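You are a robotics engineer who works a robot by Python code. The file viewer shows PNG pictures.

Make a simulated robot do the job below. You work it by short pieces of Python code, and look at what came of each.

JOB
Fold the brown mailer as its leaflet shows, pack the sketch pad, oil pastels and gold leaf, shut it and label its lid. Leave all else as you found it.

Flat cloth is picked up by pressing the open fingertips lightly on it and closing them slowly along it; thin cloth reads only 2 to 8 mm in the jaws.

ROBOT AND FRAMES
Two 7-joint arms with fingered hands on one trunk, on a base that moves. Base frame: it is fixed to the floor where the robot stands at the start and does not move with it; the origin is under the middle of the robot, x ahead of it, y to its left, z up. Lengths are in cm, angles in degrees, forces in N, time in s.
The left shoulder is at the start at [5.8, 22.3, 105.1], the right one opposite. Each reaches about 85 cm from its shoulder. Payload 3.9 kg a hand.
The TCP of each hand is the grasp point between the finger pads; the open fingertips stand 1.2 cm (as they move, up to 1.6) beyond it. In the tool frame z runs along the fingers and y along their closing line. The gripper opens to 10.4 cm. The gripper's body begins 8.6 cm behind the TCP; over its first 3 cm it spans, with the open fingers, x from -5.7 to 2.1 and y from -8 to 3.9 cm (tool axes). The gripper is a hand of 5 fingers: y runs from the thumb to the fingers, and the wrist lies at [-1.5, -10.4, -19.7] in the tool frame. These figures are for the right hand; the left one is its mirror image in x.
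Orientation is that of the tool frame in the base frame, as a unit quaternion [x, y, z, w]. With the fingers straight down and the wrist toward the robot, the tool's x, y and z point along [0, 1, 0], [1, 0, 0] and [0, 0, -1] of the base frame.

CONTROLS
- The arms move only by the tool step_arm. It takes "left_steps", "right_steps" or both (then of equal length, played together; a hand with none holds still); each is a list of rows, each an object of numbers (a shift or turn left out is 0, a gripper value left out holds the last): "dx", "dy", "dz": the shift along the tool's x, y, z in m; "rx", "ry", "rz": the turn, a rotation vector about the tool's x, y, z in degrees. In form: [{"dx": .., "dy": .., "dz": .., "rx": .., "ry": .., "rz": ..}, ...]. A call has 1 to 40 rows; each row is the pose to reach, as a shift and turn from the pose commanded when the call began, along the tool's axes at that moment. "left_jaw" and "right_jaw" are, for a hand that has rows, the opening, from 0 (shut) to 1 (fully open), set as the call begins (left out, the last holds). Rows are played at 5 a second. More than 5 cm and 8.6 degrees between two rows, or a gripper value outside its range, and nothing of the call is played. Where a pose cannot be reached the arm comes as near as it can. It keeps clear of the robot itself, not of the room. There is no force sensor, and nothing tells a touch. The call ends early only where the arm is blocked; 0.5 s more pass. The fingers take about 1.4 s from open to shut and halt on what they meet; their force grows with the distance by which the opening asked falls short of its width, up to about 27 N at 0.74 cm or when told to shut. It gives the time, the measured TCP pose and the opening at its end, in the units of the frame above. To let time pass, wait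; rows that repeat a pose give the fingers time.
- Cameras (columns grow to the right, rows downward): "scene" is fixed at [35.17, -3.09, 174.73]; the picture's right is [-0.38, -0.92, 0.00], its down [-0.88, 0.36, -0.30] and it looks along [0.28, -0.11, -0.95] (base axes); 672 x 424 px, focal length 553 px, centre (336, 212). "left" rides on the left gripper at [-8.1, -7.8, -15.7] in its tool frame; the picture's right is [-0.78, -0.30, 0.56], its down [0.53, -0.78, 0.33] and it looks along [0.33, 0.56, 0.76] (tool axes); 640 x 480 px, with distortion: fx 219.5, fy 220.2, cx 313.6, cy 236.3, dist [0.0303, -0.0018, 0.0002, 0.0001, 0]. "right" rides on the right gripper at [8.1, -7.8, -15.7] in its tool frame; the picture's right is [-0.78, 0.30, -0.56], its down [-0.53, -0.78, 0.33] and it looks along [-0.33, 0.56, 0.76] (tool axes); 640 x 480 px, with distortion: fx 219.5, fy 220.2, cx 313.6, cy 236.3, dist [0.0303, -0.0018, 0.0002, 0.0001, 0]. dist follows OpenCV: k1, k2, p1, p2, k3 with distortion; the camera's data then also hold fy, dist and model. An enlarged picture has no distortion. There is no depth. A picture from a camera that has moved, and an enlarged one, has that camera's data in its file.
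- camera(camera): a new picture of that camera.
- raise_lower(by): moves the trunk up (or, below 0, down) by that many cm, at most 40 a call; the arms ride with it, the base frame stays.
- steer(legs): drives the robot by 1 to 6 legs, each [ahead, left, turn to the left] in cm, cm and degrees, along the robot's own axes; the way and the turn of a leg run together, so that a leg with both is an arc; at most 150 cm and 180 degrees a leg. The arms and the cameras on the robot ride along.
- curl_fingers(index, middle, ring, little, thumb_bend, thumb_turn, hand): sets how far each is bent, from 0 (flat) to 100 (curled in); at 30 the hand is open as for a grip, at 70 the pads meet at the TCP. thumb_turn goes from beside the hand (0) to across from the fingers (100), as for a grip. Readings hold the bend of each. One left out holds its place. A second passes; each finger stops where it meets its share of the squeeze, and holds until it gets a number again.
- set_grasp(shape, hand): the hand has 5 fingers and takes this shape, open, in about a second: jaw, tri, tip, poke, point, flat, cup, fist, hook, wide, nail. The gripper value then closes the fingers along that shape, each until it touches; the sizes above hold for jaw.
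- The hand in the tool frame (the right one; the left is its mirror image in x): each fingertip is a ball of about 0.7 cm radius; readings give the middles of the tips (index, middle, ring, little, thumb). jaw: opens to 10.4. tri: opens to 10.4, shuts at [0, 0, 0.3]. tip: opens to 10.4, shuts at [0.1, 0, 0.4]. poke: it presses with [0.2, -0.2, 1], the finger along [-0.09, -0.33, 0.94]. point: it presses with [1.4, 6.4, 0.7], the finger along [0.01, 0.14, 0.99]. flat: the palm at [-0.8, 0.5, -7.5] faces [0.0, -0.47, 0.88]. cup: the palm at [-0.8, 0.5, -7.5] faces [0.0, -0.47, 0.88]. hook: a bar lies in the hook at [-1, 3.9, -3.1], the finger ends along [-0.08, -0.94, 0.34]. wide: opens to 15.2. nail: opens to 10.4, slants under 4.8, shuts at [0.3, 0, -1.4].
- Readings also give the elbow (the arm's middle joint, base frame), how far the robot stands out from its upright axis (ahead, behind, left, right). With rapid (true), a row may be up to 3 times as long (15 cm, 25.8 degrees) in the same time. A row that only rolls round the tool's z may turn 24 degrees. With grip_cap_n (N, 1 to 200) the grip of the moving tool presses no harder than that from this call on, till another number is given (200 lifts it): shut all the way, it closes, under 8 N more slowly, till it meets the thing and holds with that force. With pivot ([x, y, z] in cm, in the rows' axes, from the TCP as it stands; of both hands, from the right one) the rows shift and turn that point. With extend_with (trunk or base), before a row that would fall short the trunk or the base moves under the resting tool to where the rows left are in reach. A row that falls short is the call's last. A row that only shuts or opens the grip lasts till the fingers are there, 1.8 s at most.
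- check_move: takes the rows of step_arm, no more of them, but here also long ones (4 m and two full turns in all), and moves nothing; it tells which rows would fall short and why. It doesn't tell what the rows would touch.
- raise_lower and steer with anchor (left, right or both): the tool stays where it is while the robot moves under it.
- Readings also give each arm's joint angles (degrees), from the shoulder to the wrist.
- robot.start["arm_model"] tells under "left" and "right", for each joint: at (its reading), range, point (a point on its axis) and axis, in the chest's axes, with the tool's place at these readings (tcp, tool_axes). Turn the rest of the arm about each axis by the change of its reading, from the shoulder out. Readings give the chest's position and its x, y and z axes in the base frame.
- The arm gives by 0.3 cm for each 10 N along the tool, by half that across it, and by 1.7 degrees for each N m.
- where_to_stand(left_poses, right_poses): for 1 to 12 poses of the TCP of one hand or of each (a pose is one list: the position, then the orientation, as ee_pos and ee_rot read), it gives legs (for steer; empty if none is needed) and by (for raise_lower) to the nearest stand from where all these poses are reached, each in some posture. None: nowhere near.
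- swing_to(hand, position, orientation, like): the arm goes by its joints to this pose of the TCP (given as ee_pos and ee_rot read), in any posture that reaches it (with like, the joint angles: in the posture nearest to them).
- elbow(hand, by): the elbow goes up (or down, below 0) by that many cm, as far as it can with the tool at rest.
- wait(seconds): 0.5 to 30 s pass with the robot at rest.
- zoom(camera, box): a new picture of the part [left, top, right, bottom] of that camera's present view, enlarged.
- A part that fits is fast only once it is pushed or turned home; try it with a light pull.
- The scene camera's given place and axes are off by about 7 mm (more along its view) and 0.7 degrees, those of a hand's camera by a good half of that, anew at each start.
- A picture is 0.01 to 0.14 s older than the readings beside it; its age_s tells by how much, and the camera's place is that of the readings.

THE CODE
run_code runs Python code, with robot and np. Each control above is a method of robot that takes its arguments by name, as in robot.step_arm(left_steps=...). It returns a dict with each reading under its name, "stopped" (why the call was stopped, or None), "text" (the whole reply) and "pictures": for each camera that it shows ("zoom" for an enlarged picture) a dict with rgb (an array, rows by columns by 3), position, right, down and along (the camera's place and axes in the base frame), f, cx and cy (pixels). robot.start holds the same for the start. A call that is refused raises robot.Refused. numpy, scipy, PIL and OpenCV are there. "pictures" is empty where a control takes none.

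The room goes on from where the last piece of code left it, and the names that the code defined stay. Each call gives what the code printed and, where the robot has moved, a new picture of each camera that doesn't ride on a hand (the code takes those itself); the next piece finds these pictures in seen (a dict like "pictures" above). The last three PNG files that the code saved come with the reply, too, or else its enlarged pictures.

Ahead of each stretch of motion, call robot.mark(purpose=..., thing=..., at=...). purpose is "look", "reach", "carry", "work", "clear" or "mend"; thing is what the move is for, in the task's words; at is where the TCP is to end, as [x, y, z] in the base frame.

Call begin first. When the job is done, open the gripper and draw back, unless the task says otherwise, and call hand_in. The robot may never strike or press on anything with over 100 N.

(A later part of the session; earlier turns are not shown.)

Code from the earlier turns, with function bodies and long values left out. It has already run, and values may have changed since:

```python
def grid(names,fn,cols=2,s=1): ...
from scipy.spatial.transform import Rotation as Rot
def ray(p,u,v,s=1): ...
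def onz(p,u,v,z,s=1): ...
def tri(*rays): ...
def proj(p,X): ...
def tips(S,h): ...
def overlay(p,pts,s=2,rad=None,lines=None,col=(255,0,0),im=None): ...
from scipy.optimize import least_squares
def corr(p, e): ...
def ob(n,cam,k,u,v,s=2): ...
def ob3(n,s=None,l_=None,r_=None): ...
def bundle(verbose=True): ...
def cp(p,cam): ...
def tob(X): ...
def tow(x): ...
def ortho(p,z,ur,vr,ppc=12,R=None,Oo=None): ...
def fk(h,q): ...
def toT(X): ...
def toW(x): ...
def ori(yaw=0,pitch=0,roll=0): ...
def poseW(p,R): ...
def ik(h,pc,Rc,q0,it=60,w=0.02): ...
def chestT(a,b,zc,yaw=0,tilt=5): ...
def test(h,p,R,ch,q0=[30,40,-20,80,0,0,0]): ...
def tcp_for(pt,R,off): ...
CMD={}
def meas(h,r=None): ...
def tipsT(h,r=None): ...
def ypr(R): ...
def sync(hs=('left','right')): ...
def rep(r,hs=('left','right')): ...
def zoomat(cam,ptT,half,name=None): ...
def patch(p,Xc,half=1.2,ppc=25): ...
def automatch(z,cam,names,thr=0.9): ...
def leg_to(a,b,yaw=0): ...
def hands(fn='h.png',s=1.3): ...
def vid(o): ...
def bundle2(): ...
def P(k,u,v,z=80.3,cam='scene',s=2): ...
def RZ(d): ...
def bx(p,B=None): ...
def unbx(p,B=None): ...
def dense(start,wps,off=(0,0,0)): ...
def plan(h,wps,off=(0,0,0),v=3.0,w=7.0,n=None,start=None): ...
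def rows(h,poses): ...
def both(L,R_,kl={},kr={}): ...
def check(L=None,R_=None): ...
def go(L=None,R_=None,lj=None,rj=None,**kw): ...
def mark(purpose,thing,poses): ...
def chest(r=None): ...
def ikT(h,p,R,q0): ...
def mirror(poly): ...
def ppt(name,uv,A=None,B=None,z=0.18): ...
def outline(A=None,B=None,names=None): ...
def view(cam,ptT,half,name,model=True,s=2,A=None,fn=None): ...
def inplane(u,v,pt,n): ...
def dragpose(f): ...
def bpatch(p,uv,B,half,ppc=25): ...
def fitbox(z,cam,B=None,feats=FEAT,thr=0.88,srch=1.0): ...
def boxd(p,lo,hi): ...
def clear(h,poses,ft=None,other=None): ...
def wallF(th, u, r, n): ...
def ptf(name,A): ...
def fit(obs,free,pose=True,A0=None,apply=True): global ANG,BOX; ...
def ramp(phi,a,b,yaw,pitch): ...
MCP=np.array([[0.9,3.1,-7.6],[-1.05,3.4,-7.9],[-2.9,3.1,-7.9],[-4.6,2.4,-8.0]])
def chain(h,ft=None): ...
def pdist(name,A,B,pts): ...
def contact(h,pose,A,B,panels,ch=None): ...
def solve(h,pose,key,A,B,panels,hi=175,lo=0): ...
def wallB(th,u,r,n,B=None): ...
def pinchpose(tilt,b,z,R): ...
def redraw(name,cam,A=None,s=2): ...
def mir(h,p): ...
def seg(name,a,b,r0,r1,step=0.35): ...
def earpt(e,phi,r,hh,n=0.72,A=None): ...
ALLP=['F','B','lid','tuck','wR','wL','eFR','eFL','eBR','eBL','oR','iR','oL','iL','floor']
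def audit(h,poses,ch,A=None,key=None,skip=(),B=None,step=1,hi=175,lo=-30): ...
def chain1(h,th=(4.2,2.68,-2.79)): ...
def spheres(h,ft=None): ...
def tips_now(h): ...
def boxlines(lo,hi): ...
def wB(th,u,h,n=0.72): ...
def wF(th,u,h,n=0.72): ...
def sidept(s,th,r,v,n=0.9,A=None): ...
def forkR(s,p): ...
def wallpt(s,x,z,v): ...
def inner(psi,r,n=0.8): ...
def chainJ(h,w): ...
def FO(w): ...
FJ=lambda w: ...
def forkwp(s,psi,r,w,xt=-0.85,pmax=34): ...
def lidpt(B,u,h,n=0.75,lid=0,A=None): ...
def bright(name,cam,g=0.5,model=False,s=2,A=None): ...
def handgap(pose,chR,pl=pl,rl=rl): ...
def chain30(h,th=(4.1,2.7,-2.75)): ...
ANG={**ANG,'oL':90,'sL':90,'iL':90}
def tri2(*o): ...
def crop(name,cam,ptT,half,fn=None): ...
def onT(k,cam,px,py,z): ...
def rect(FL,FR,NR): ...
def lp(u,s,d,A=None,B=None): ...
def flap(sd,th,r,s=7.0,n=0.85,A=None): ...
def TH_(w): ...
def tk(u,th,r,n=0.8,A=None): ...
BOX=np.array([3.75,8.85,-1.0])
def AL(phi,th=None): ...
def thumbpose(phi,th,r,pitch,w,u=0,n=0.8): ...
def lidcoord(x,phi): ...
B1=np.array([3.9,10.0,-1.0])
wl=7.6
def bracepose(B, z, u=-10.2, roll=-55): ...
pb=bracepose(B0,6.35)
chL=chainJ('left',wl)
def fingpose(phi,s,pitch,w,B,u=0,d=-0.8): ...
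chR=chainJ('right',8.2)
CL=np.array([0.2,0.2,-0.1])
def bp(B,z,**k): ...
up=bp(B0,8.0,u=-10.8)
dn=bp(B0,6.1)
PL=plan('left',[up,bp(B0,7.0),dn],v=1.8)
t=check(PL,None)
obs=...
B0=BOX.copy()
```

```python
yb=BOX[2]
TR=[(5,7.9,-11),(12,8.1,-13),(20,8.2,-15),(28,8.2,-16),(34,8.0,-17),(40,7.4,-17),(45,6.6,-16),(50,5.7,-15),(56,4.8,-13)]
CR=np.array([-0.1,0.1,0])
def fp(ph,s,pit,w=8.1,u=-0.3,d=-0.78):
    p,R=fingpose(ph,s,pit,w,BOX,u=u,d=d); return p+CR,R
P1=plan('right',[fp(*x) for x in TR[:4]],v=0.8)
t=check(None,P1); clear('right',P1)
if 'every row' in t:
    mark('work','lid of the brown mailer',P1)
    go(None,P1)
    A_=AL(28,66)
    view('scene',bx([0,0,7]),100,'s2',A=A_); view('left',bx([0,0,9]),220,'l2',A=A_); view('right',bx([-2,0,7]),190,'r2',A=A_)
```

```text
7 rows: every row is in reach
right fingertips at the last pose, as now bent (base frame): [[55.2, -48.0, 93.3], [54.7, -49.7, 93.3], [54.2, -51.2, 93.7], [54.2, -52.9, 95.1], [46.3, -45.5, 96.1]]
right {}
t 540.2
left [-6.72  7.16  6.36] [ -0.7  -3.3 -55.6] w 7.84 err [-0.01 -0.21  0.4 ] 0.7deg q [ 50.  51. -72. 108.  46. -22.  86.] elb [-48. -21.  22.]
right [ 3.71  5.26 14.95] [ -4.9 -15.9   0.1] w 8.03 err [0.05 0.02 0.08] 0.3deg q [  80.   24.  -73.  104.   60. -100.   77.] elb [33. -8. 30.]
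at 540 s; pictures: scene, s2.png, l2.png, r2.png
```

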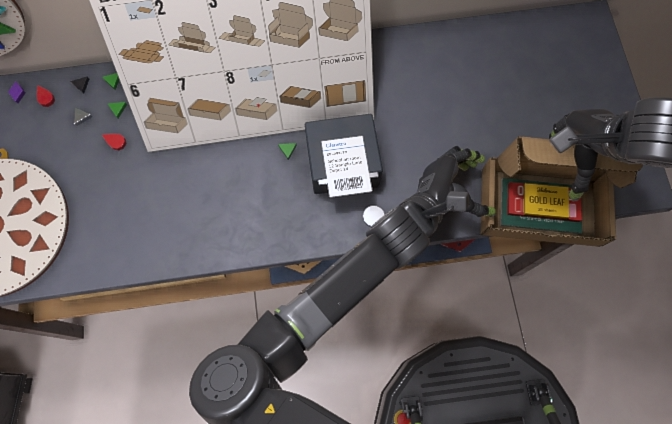

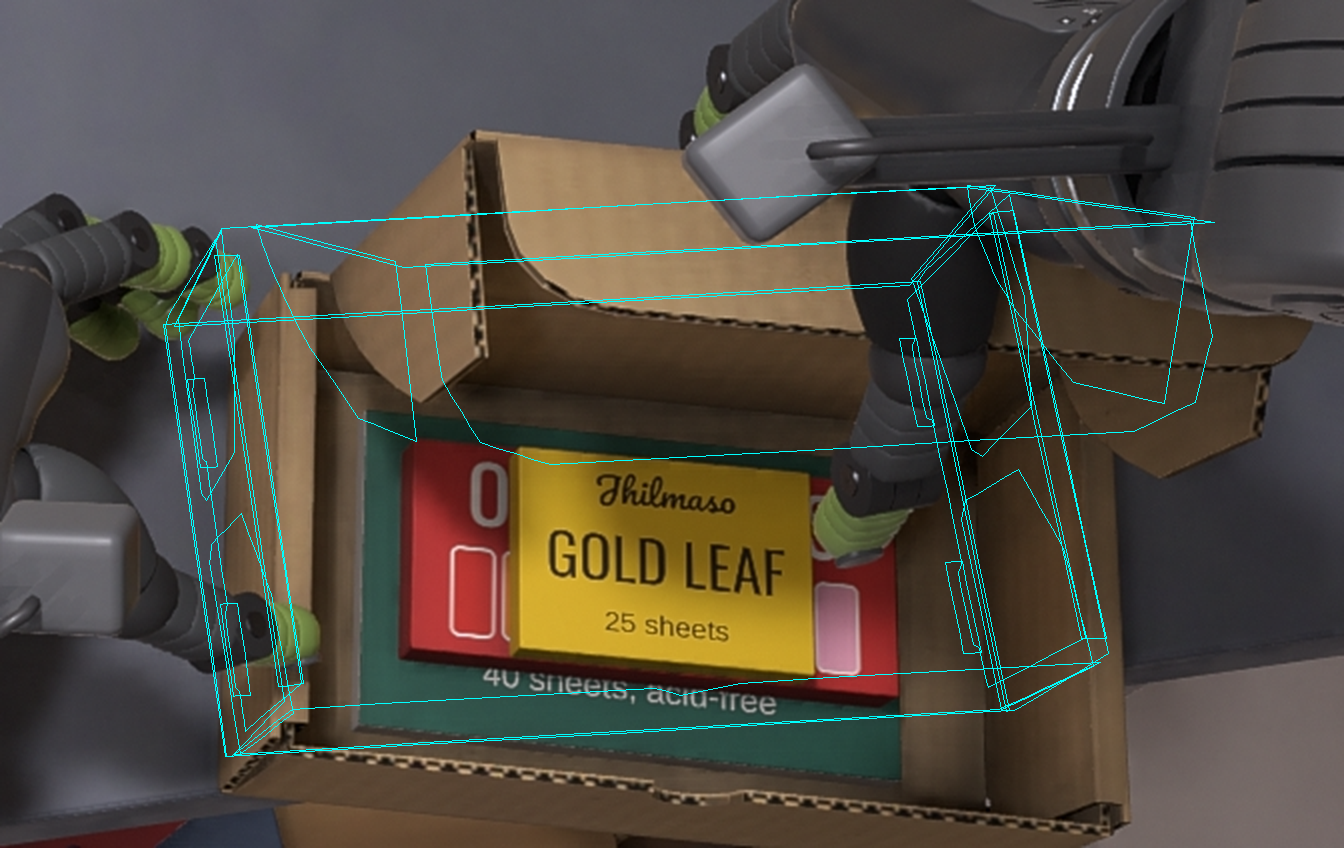

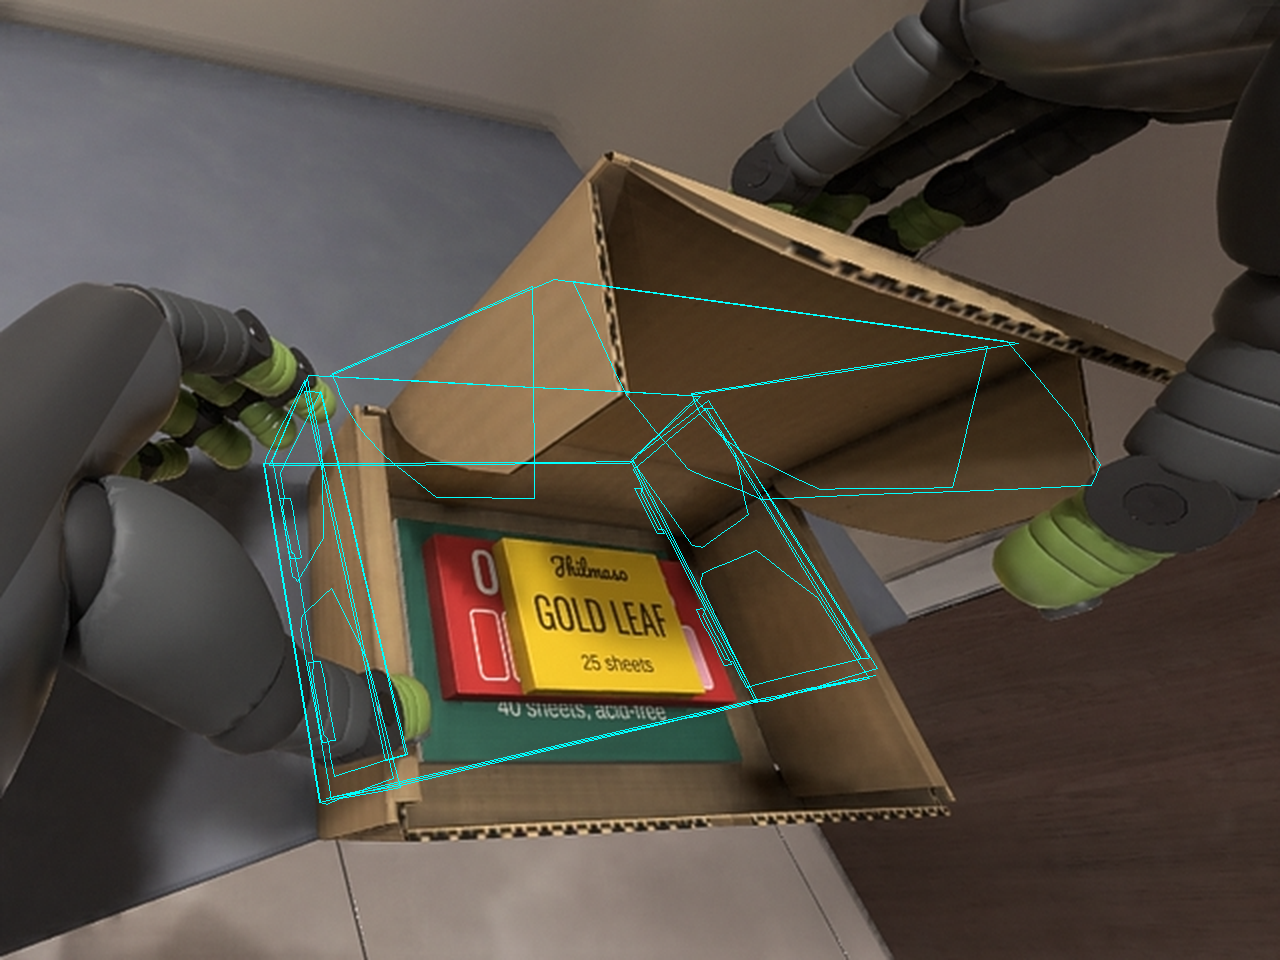

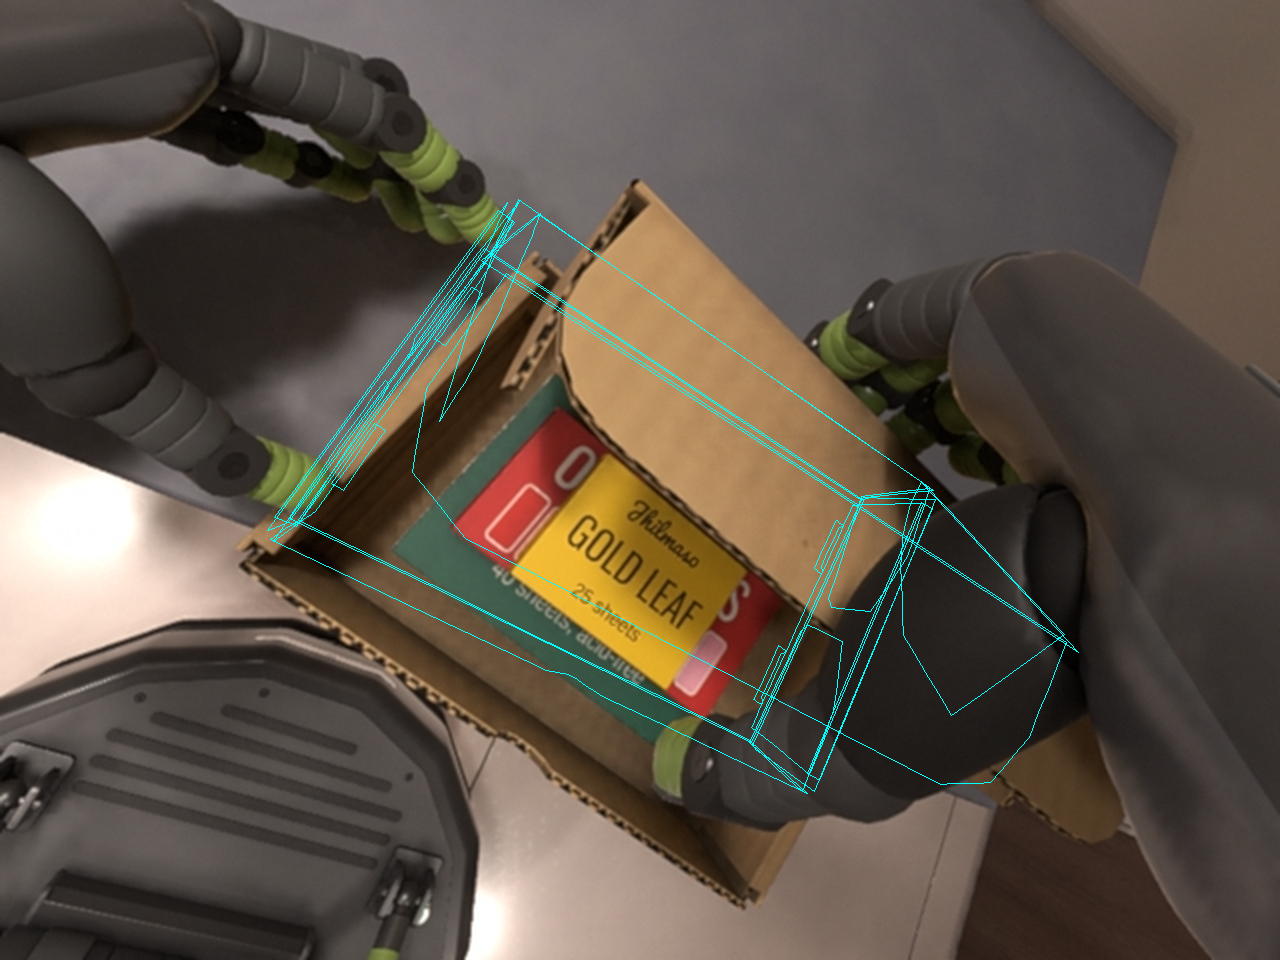

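```python
obs=[('s2','scene','floor',(-10.36,-6.08),225,792,0),('s2','scene','F',(-10.1,-11.57),292,748),('s2','scene','F',(10.1,-11.57),1110,828),('s2','scene','B',(-10.07,11.57),300,277),('s2','scene','lid',(-9.28,23.35),474,138),('s2','scene','wL',(-13.82,21.05),484,355),('s2','scene','wR',(13.82,21.05),1258,435),('s2','scene','tuck',(-6.6,28.2),612,306),
('l2','left','floor',(-10.36,-6.08),322,836,0),('l2','left','F',(-10.1,-11.57),410,832),('l2','left','F',(10.1,-11.57),947,809),('l2','left','B',(-10.07,11.57),367,411),('l2','left','lid',(-9.28,23.35),610,159),('l2','left','wL',(-13.82,21.05),622,393),('l2','left','wR',(13.82,21.05),1093,477),
('r2','right','F',(-10.1,-11.57),247,563),('r2','right','F',(10.1,-11.57),745,902),('r2','right','B',(-10.07,11.57),548,263),('r2','right','lid',(-9.28,23.35),637,187)]
fit(obs,['lid','wL','wR','tuck','tip','dz','F','B'],apply=False)
fit(obs,['lid','wL','wR','tuck','tip','dz'],apply=False)
fit(obs,['lid','wL','wR','tuck','F','B'])
print(np.array([unbx(x) for x in tipsT('left')]).round(2))
print(np.array([unbx(x) for x in tipsT('right')]).round(2))
view('scene',bx([0,0,7]),100,'s3'); view('left',bx([0,0,6]),200,'l3')
```

```text
{'lid': 8.52, 'wL': 103.02, 'wR': 89.09, 'tuck': 64.47, 'tip': 0.71, 'dz': -0.06, 'F': 86.62, 'B': 87.72} [  4.69   3.48 -13.99] res [0.04 0.04 0.18 0.09 0.09 0.07 0.1  0.22 0.1  0.17 0.12 0.08 0.09 0.06 0.53 0.13 0.17 0.15 0.12]
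{'lid': 12.61, 'wL': 103.5, 'wR': 87.92, 'tuck': 62.93, 'tip': 1.07, 'dz': -0.03} [  4.69   3.49 -13.86] res [0.02 0.08 0.19 0.3  0.08 0.09 0.15 0.23 0.09 0.17 0.07 0.3  0.08 0.1  0.51 0.22 0.21 0.12 0.13]
{'lid': 8.61, 'wL': 103.41, 'wR': 88.7, 'tuck': 64.49, 'F': 86.09, 'B': 88.29} [  4.66   3.46 -14.03] res [0.05 0.06 0.21 0.06 0.08 0.07 0.09 0.19 0.08 0.14 0.1  0.09 0.12 0.07 0.54 0.15 0.25 0.16 0.11]
[[-12.3    5.41   6.28]
 [-13.25   5.11   4.92]
 [-14.44   4.82   3.89]
 [-16.48   4.19   3.35]
 [-10.41  -3.88   6.67]]
[[-2.64  5.94 13.24]
 [-0.99  6.19 13.25]
 [ 0.55  6.48 13.62]
 [ 2.03  7.25 14.98]
 [-0.55 -3.19 15.95]]
at 540 s; pictures: s3.png, l3.png
```

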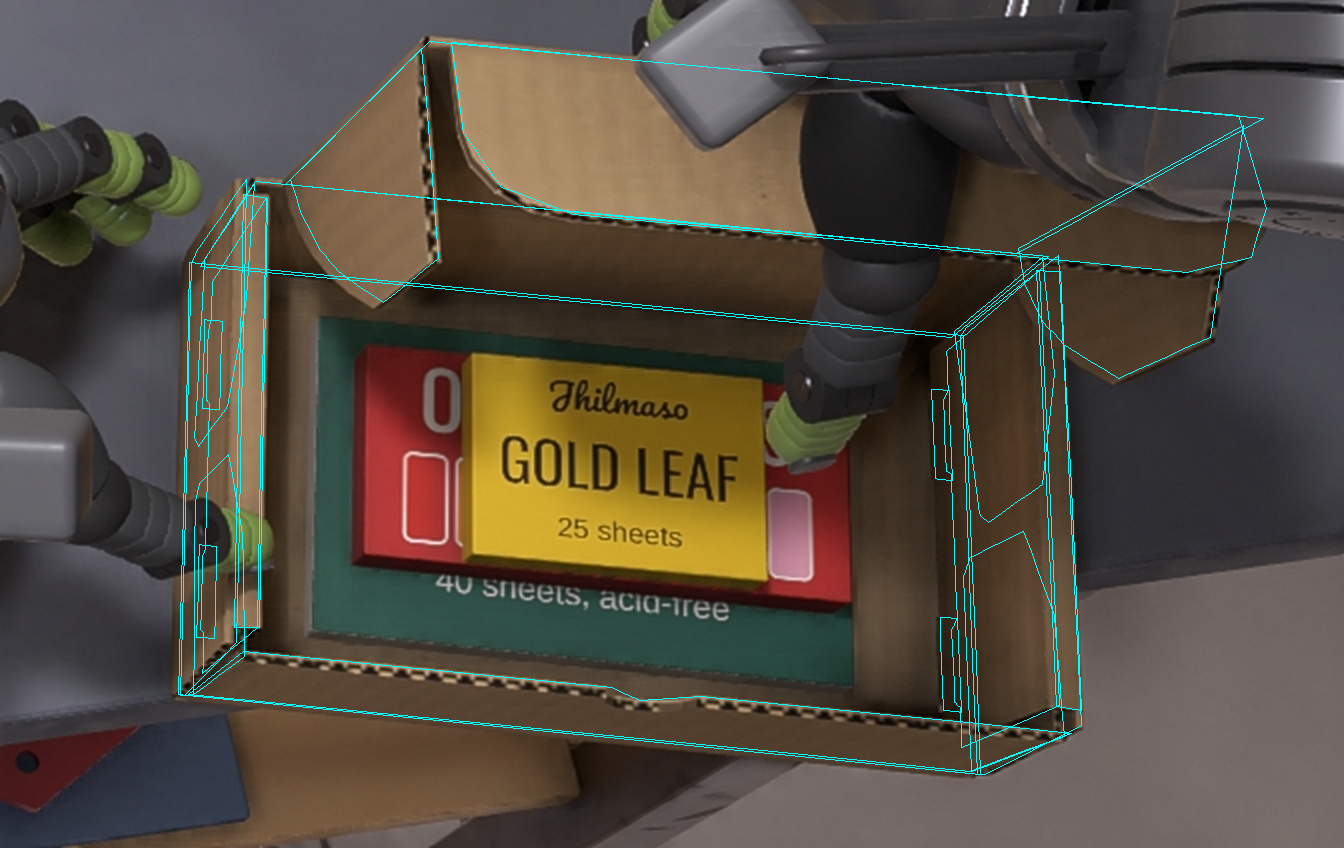

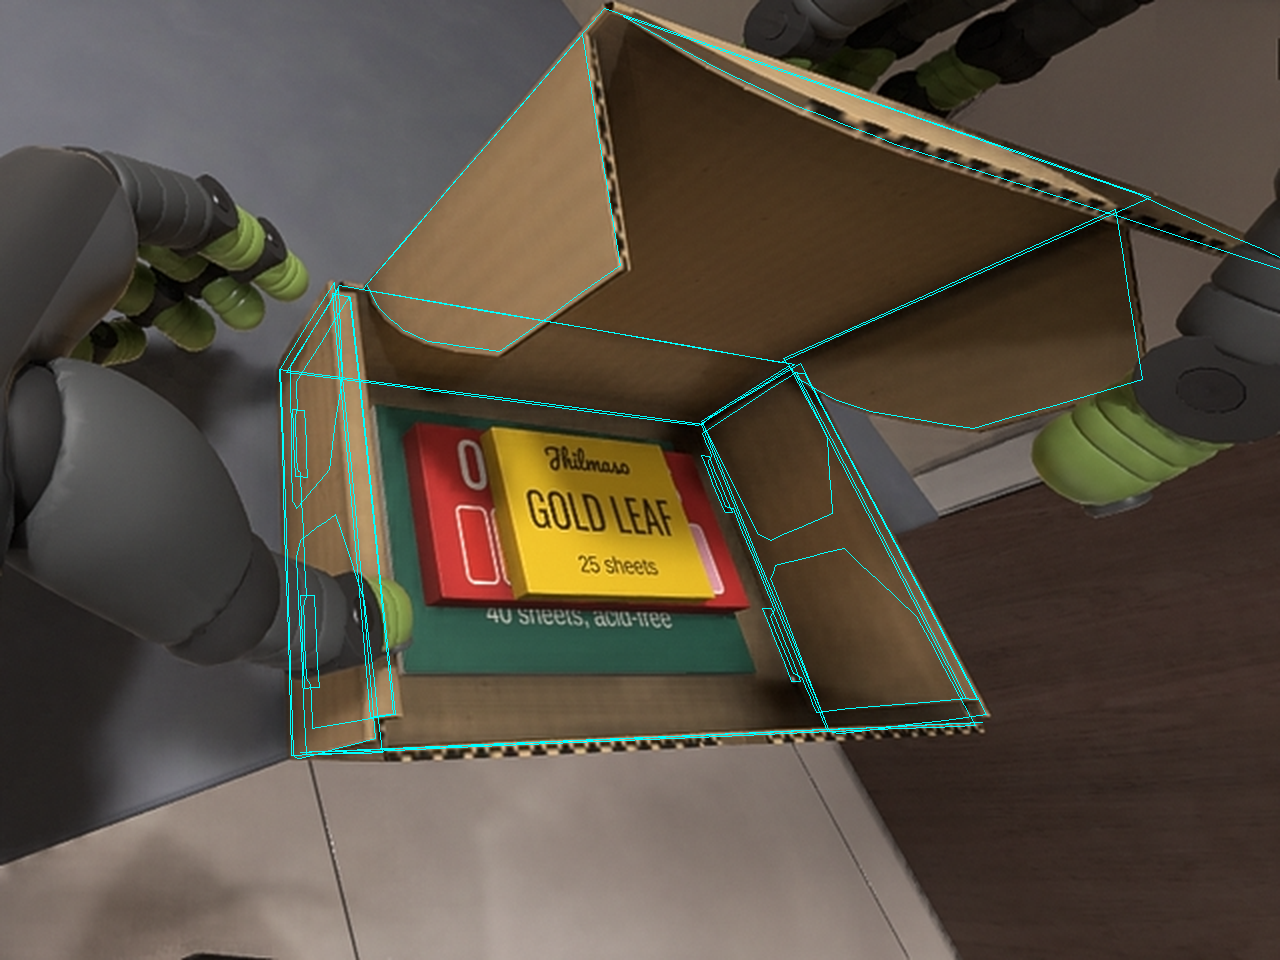

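```python
yb=BOX[2]
RW=ori(yb-3,-1,-55)
gW=(bx([-8.75,0.1,4.6])+CL,RW)
preW=(gW[0]-4.6*RW[:,2],RW)
pr,Rr=CMD['right']; dv=bx([0,1,0])-bx([0,0,0])
pl_,Rl_=CMD['left']
PR=plan('right',[(pr+1.3*dv+[0,0,0.1],Rr)],v=0.6,n=3)
PLa=plan('left',[(pl_+[-0.2,0,1.1],Rl_),preW],v=1.5,w=6)
PL=[CMD['left']]*3+PLa; PR=PR+[PR[-1]]*len(PLa)
chL=chainJ('left',7.6)
for p in PLa: print(contact('left',p,ANG,BOX,ALLP,chL)[:3])
print(contact('right',PR[-1],AL(-2),BOX,['tuck'],chR)[:3],contact('right',PR[-1],AL(-2),BOX,['lid'],chR)[:3],contact('right',PR[-1],AL(7),BOX,['tuck'],chR)[:3])
t=check(PL,PR); clear('left',PL)
print(check([gW],None)[:200])
```

```text
(0.19, 'oL', 'Ta0.0')
(0.7, 'oL', 'Ta0.0')
(0.95, 'oL', 'Ta0.0')
(1.24, 'oL', 'Id0.0')
(1.17, 'oL', 'Id0.0')
(0.78, 'tuck', 'Ip0.7') (-0.21, 'lid', 'Id0.0') (0.71, 'tuck', 'Tb1.8')
8 rows: every row is in reach
left fingertips at the last pose, as now bent (base frame): [[58.6, -39.8, 87.5], [59.1, -39.0, 86.1], [59.8, -37.9, 85.0], [60.9, -36.2, 84.5], [50.7, -34.6, 87.4]]
right fingertips at the last pose, as now bent (base frame): [[56.5, -48.7, 93.4], [55.8, -50.3, 93.4], [55.4, -51.8, 93.8], [55.3, -53.5, 95.2], [47.4, -46.2, 96.2]]
left {'table': (2.2, 't3', 0), 'printer': (5.7, 'palm', 7), 'label': (5.0, 'w0', 7)}
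1 rows: every row is in reach
left fingertips at the last pose, as now bent (base frame): [[56.6, -43.0, 84.8], [57.1, -42.1, 83.5], [57.8, -41.1, 82.4], [58.9, -39.4, 81.9], [48.7, -37.8, 84.8]]
every row is in reach
left fingertips at the last pose, as now bent (base frame): [[56.6, -43.0, 84.8], [57.1, -42.1, 83.5], [57.8, -41.1, 82.4], [58.9, -39.4, 81.9], [48.7, -37.8, 84.8]]
at 540 s; pictures: scene
```

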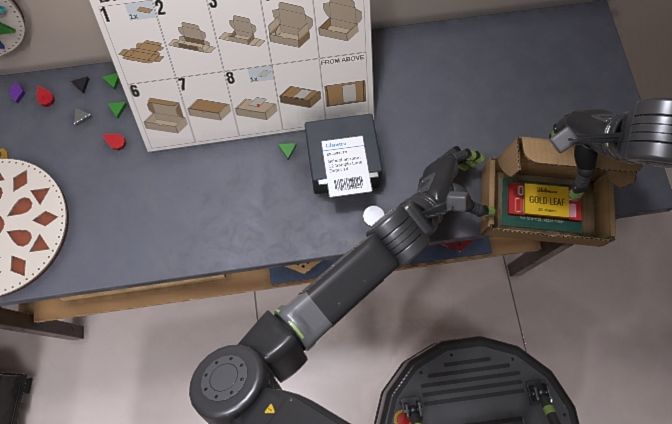

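```python
mark('mend','brown mailer (grip its left end to bring it back from the table edge)',PL)
go(PL,PR)
r=robot.set_grasp(shape='wide',hand='left'); rep(r)
TW=tips_now('left'); print(TW.round(2)); print(np.array([unbx(x) for x in tipsT('left')]).round(2))
A_=AL(0)
view('scene',bx([-5,0,7]),110,'s2',A=A_); view('left',bx([-6,0,6]),230,'l2',A=A_); view('right',bx([-10,0,6]),190,'r2',A=A_)
```

```text
t 542.4
left [-7.35  6.75  7.21] [-17.1  -1.2 -55.1] w 7.67 err [-0.16 -0.27  0.07] 0.3deg q [ 63.  52. -84.  99. 111. -20.  20.] elb [-48. -18.  25.]
right [ 3.93  6.51 14.84] [ -4.8 -16.    0.1] w 7.97 err [-0.05  0.   -0.13] 0.1deg q [ 80.  24. -73. 102.  60. -98.  75.] elb [33. -8. 30.]
t 543.3
left [-7.35  6.77  7.23] [-16.9  -1.2 -55.2] w 14.92 err [-0.15 -0.26  0.09] 0.3deg q [ 63.  52. -84.  99. 111. -19.  21.] elb [-48. -18.  25.]
right [ 3.93  6.51 14.84] [ -4.8 -15.9  -0. ] w 7.97 err [-0.04  0.01 -0.13] 0.2deg q [ 80.  24. -73. 102.  60. -98.  75.] elb [33. -8. 30.]
[[-0.54  7.97 -1.46]
 [ 1.15  7.96 -1.26]
 [ 2.74  7.83 -1.61]
 [ 4.57  7.29 -3.51]
 [-0.06 -8.53 -1.47]]
[[-12.84   8.57   8.35]
 [-13.59   8.52   6.88]
 [-14.8    8.47   5.76]
 [-17.46   8.05   5.35]
 [-13.97  -7.88   8.21]]
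at 543 s; pictures: scene, s2.png, l2.png, r2.png
```

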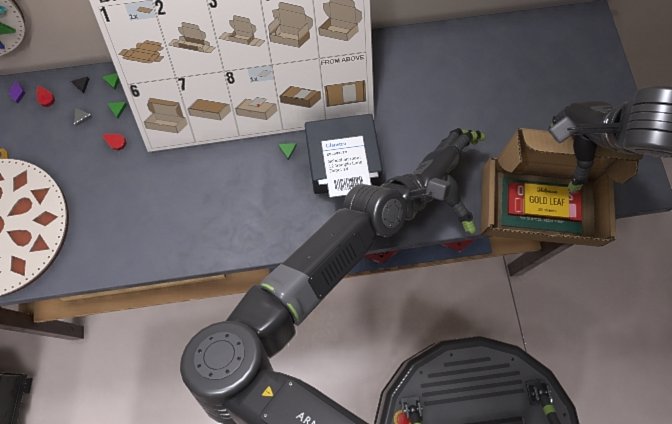

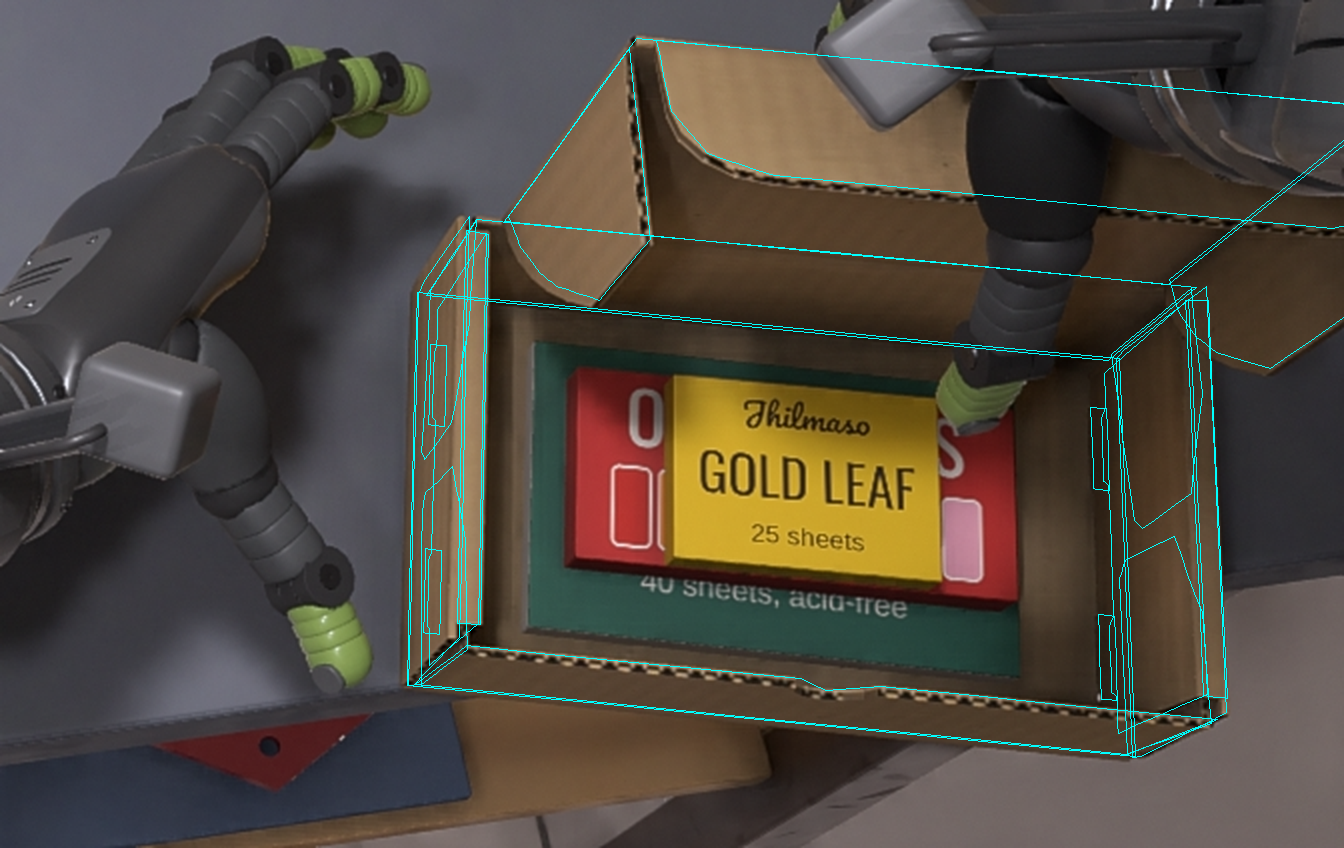

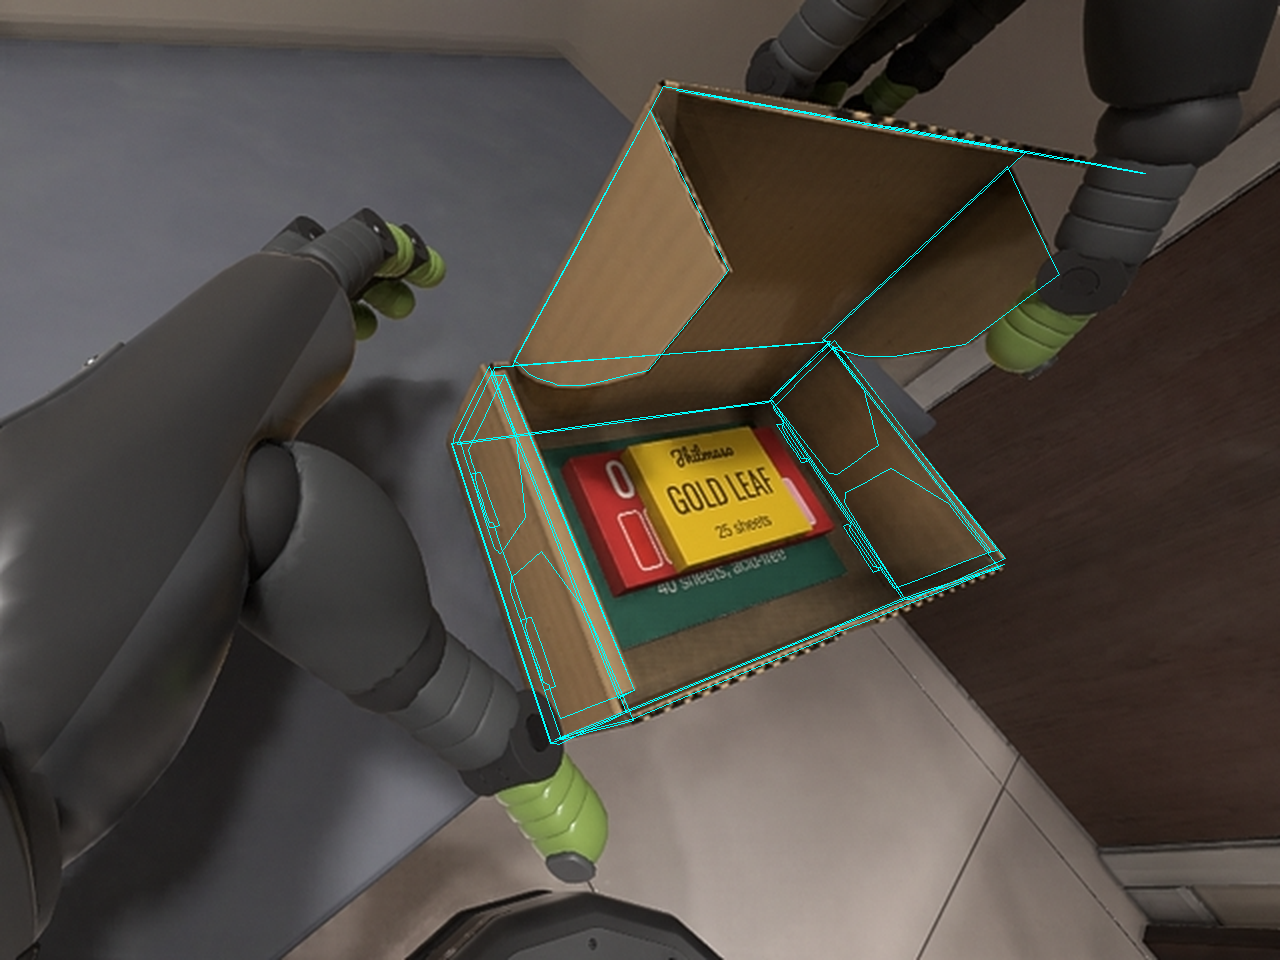

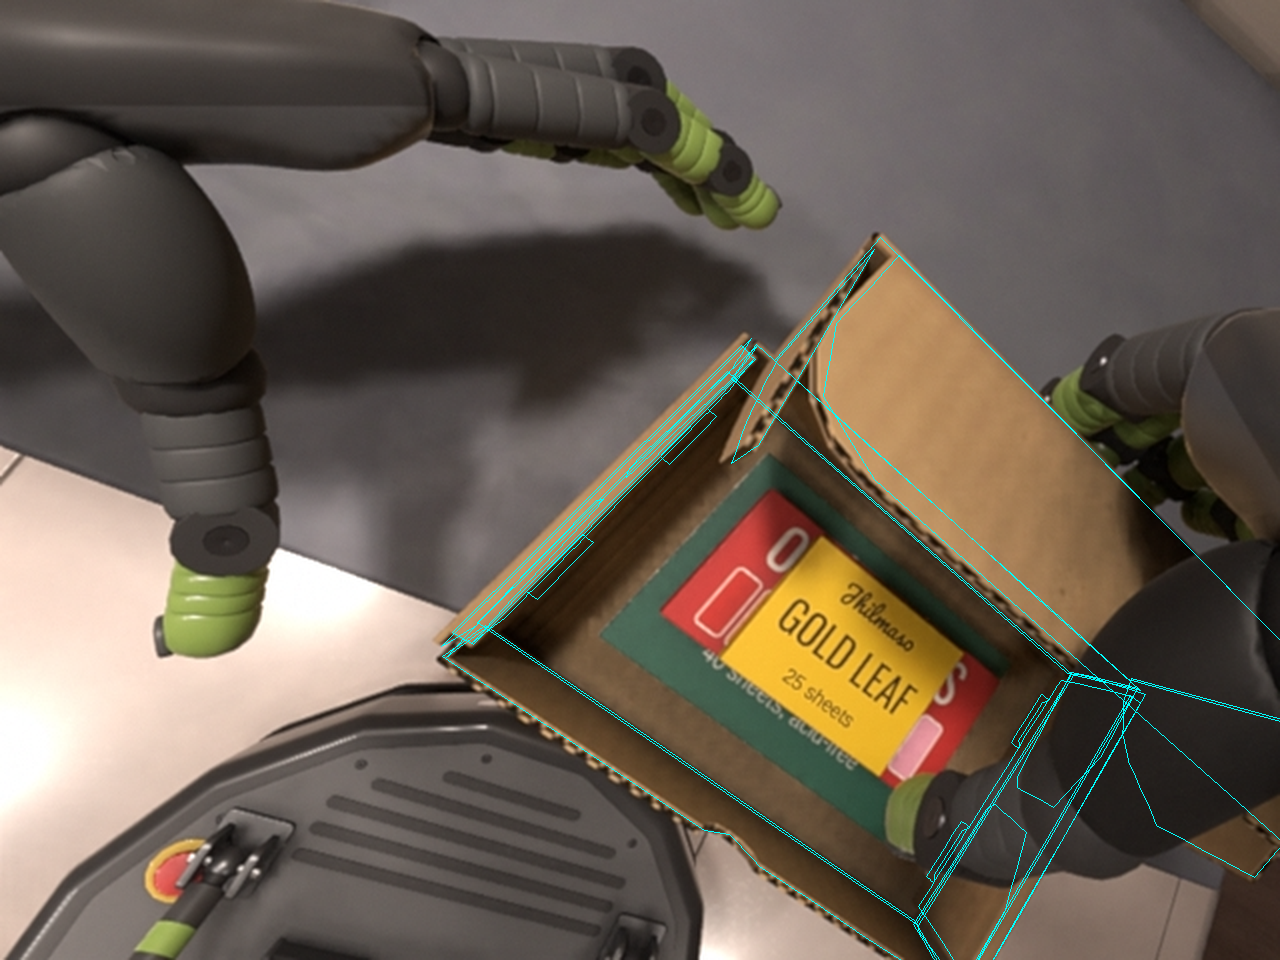

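```python
ANG=AL(0); pm,Rm=meas('left')
for n,a,b in [('IP',(325,577),(226,540)),('DIP',(388,77),(731,172)),('PIP',(333,85),(652,122)),('Tmcp',(238,487),(200,385))]:
    x,e=tri2(('s2','scene')+a,('r2','right')+b); print(n,((x-pm)@Rm).round(2),e)
print(((tipsT('left')-pm)@Rm).round(2)); print(MCP)
```

```text
IP [-0.49 -6.5  -2.78] 0.03
DIP [-1.37  7.81 -2.9 ] 0.01
PIP [-1.52  6.57 -5.11] 0.04
Tmcp [ 0.62 -4.49 -5.15] 0.03
[[-0.61  8.22 -1.4 ]
 [ 1.03  8.16 -1.18]
 [ 2.64  8.08 -1.52]
 [ 4.49  7.53 -3.45]
 [-0.03 -8.26 -1.37]]
[[ 0.9   3.1  -7.6 ]
 [-1.05  3.4  -7.9 ]
 [-2.9   3.1  -7.9 ]
 [-4.6   2.4  -8.  ]]
at 543 s; pictures: none, as the robot has not moved
```

```python
def chainW(ff,ft):
    "ff, ft: 0 open wide .. 1 = tips at about +-6"
    out=[]
    tips0=np.array([[-0.58,8.22,-1.4],[1.1,8.16,-1.2],[2.7,8.05,-1.55],[4.5,7.5,-3.45]])
    for i in range(4):
        m=MCP[i]*[-1,1,1]; t=tips0[i]; d=t-m; nrm=np.array([0,d[2],-d[1]])/np.linalg.norm(d[1:])
        p=m+0.5*d+1.1*nrm; q=m+0.82*d+0.6*nrm
        Rr=Rot.from_euler('x',ff*18,degrees=True); t,p,q=[m+Rr.apply(x-m) for x in (t,p,q)]
        out+=seg('IMRL'[i]+'d',t,q,0.72,0.82)+seg('IMRL'[i]+'m',q,p,0.82,0.95)+seg('IMRL'[i]+'p',p,m,0.95,1.15)
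    m=np.array([0,-1.5,-8.5]); Rr=Rot.from_euler('x',-ft*15.5,degrees=True)
    t,k,c=[m+Rr.apply(np.array(x)-m) for x in ([0,-8.26,-1.37],[0.2,-6.5,-2.78],[0.4,-4.49,-5.15])]
    out+=seg('Ta',t,k,0.8,0.95)+seg('Tb',k,c,0.95,1.2)+seg('Tc',c,m,1.4,2.0)
    return out
print(chainW(1,1)[0],[c for c in chainW(1,1) if c[0].startswith('Ta')][0])
PN=['F','B','oL','sL','lid','wL']
for dy,u0,v0,z0 in [(0,-9.0,-0.4,4.0),(0,-8.7,-0.4,4.0),(3,-8.8,-0.3,4.0),(3,-8.5,-0.3,4.0),(6,-8.6,-0.1,4.0),(3,-8.6,-0.3,4.4)]:
    R=ori(yb+dy,0,-55); po=(bx([u0,v0,z0]),R); s='%s '%((dy,u0,v0,z0),)
    for nm in 'TIMR':
        o=contact('left',po,ANG,BOX,PN,[c for c in chainW(0,0) if c[0][0]==nm])[0]
        for f in np.arange(0,1.5,0.05):
            ch=[c for c in chainW(f,f) if c[0][0]==nm]; c=contact('left',po,ANG,BOX,PN,ch)
            if c[0]<=0: break
        s+='\n    %s open %.2f f=%.2f %s %s tip %s'%(nm,o,f,c[1],c[2],unbx(po[0]+R@ch[0][1]).round(1))
    print(s,' low',min((po[0]+R@c)[2]-r for _,c,r in chainW(0.8,0.5)).round(2))
```

```text
('Id0.0', array([-0.58,  6.05, -0.12]), np.float64(0.72)) ('Ta0.0', array([ 0.  , -6.11,  0.18]), np.float64(0.8))
(0, -9.0, -0.4, 4.0) 
    T open 0.18 f=0.15 oL Ta2.1 tip [-9.9 -8.4  4.6]
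    I open 0.47 f=0.25 oL Id1.4 tip [-9.5  7.3  5.1]
    M open 0.73 f=0.35 oL Md0.3 tip [-10.2   7.    3.5]
    R open 1.23 f=0.60 oL Rd0.0 tip [-11.2   6.4   2.2]  low 0.93
(0, -8.7, -0.4, 4.0) 
    T open -0.05 f=0.00 oL Tb0.0 tip [-9.8 -8.7  4.8]
    I open 0.39 f=0.25 B Id1.4 tip [-9.2  7.3  5.1]
    M open 0.62 f=0.30 oL Md0.7 tip [-10.    7.1   3.5]
    R open 1.03 f=0.45 oL Rd0.0 tip [-11.    6.7   2.3]  low 0.93
(3, -8.8, -0.3, 4.0) 
    T open -0.21 f=0.00 oL Tb0.3 tip [-9.5 -8.6  4.8]
    I open 0.52 f=0.30 oL Id1.4 tip [-9.6  7.3  5. ]
    M open 0.81 f=0.35 oL Md0.3 tip [-10.4   7.    3.5]
    R open 1.35 f=0.70 oL Rd0.0 tip [-11.2   6.1   2.1]  low 0.93
(3, -8.5, -0.3, 4.0) 
    T open -0.42 f=0.00 oL Tb0.3 tip [-9.2 -8.6  4.8]
    I open 0.43 f=0.25 oL Im0.0 tip [-9.4  7.4  5.1]
    M open 0.69 f=0.35 oL Md0.7 tip [-10.1   7.    3.5]
    R open 1.13 f=0.50 oL Rd0.0 tip [-11.1   6.6   2.3]  low 0.93
(6, -8.6, -0.1, 4.0) 
    T open -0.64 f=0.00 F Tb0.0 tip [-8.9 -8.4  4.8]
    I open 0.68 f=0.35 oL Id1.4 tip [-9.8  7.3  5. ]
    M open 0.97 f=0.45 oL Md0.0 tip [-10.5   6.9   3.4]
    R open 1.52 f=0.85 oL Rd0.0 tip [-11.2   5.9   2.1]  low 0.93
(3, -8.6, -0.3, 4.4) 
    T open -0.31 f=0.00 oL Tb0.3 tip [-9.3 -8.6  5.2]
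    I open 0.59 f=0.35 B Id1.0 tip [-9.4  7.2  5.4]
    M open 0.73 f=0.35 oL Md0.3 tip [-10.2   7.    3.9]
    R open 1.20 f=0.55 oL Rd0.0 tip [-11.2   6.5   2.6]  low 1.33
at 543 s; pictures: none, as the robot has not moved
```

```python
pm,Rm=meas('right')
x,e=tri2(('s2','scene',965,362),('l2','left',1070,288)); print(((x-pm)@Rm).round(2),e,((tipsT('right')[4]-pm)@Rm).round(2))
for dy,u0,v0,z0 in [(6,-8.9,-0.7,3.8),(8,-8.9,-0.6,3.8),(8,-8.7,-0.8,3.8),(10,-8.9,-0.7,3.8),(8,-9.1,-0.5,3.8)]:
    R=ori(yb+dy,0,-55); po=(bx([u0,v0,z0]),R); s='%s '%((dy,u0,v0,z0),)
    for nm in 'TIMR':
        o=contact('left',po,ANG,BOX,PN,[c for c in chainW(0,0) if c[0][0]==nm])[0]
        for f in np.arange(0,1.5,0.05):
            ch=[c for c in chainW(f,f) if c[0][0]==nm]; c=contact('left',po,ANG,BOX,PN,ch)
            if c[0]<=0: break
        s+='\n    %s open %.2f f=%.2f %s %s tip %s'%(nm,o,f,c[1],c[2],unbx(po[0]+R@ch[0][1]).round(1))
    print(s,' low',min((po[0]+R@c)[2]-r for _,c,r in chainW(0.8,0.5)).round(2))
```

```text
[ 0.87 -5.18 -1.81] 0.09 [-0.05 -4.87  0.34]
(6, -8.9, -0.7, 3.8) 
    T open -0.01 f=0.00 oL Tb0.7 tip [-9.2 -9.   4.6]
    I open 0.30 f=0.15 oL Id0.7 tip [-10.3   7.1   4.9]
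    M open 0.62 f=0.30 oL Md0.0 tip [-10.9   6.6   3.3]
    R open 1.49 f=1.15 oL Rd0.0 tip [-11.2   4.6   1.7]  low 0.73
(8, -8.9, -0.6, 3.8) 
    T open -0.19 f=0.00 F Tb0.3 tip [-8.9 -8.9  4.6]
    I open 0.47 f=0.25 oL Id0.3 tip [-10.5   7.    4.9]
    M open 0.82 f=0.40 oL Md0.0 tip [-11.1   6.4   3.3]
    R open 1.73 f=1.35 oL Rd0.0 tip [-11.2   4.1   1.6]  low 0.73
(8, -8.7, -0.8, 3.8) 
    T open -0.18 f=0.00 F Tb0.7 tip [-8.7 -9.1  4.6]
    I open 0.19 f=0.10 oL Id0.3 tip [-10.5   7.    5. ]
    M open 0.54 f=0.25 oL Md0.0 tip [-11.1   6.6   3.4]
    R open 1.49 f=1.15 oL Rd0.0 tip [-11.2   4.4   1.7]  low 0.73
(10, -8.9, -0.7, 3.8) 
    T open -0.22 f=0.00 F Tb0.7 tip [-8.6 -9.   4.6]
    I open 0.48 f=0.25 oL Id0.0 tip [-10.7   6.8   4.9]
    M open 0.93 f=0.50 oL Md0.0 tip [-11.2   6.1   3.2]
    R open 1.93 f=1.45 oL Rd0.0 tip [-11.3   3.7   1.6]  low 0.73
(8, -9.1, -0.5, 3.8) 
    T open -0.12 f=0.00 F Tb0.3 tip [-9.1 -8.8  4.6]
    I open 0.66 f=0.30 oL Id0.3 tip [-10.6   7.    4.8]
    M open 1.04 f=0.50 oL Md0.0 tip [-11.1   6.3   3.2]
    R open 1.95 f=1.45 oL Rd0.0 tip [-11.3   4.    1.6]  low 0.73
at 543 s; pictures: none, as the robot has not moved
```

```python
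RW=ori(yb+2,0,-55); g0=(bx([-8.9,-0.55,3.8]),RW)
CLW=np.array([0.15,0.26,-0.08])
mid=(g0[0]-2.2*RW[:,2],RW)
PL=plan('left',[(mid[0]+CLW,RW),(g0[0]+CLW,RW)],v=1.2)
for p,R in PL: print(contact('left',(p-CLW,R),ANG,BOX,PN,chainW(0,0))[:3],end=' ')
t=check(PL,None)
if 'every row' in t:
    mark('mend','brown mailer (grip its left end to bring it back from the table edge)',PL)
    go(PL,None)
    print(np.array([unbx(x) for x in tipsT('left')]).round(2))
    view('scene',bx([-9,0,5]),70,'s2'); view('left',bx([-9,0,5]),230,'l2'); view('right',bx([-10,0,6]),130,'r2')
```

```text
(2.98, 'oL', 'Md0.0') (2.27, 'oL', 'Id0.0') (1.52, 'oL', 'Id0.0') (0.84, 'oL', 'Id0.0') (0.4, 'oL', 'Tb0.0') (0.09, 'oL', 'Tb0.3') 6 rows: every row is in reach
left fingertips at the last pose, as now bent (base frame): [[60.3, -42.5, 85.2], [60.7, -41.8, 83.7], [61.1, -40.7, 82.5], [61.8, -38.1, 82.1], [45.7, -34.8, 84.7]]
t 545.0
left [-4.04  5.1   3.87] [-12.1  -0.2 -55.3] w 15.17 err [-0.08 -0.25  0.15] 0.4deg q [ 61.  49. -90. 103.  62.  -9.  68.] elb [-47. -17.  24.]
right [ 3.93  6.5  14.84] [ -4.8 -15.9  -0. ] w 7.97 err [-0.05 -0.01 -0.13] 0.2deg q [ 80.  24. -73. 102.  60. -99.  75.] elb [33. -8. 30.]
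[[-10.05   7.67   5.17]
 [-10.85   7.69   3.68]
 [-12.02   7.81   2.62]
 [-14.82   7.05   2.21]
 [ -9.76  -8.91   4.84]]
at 545 s; pictures: scene, s2.png, l2.png, r2.png
```

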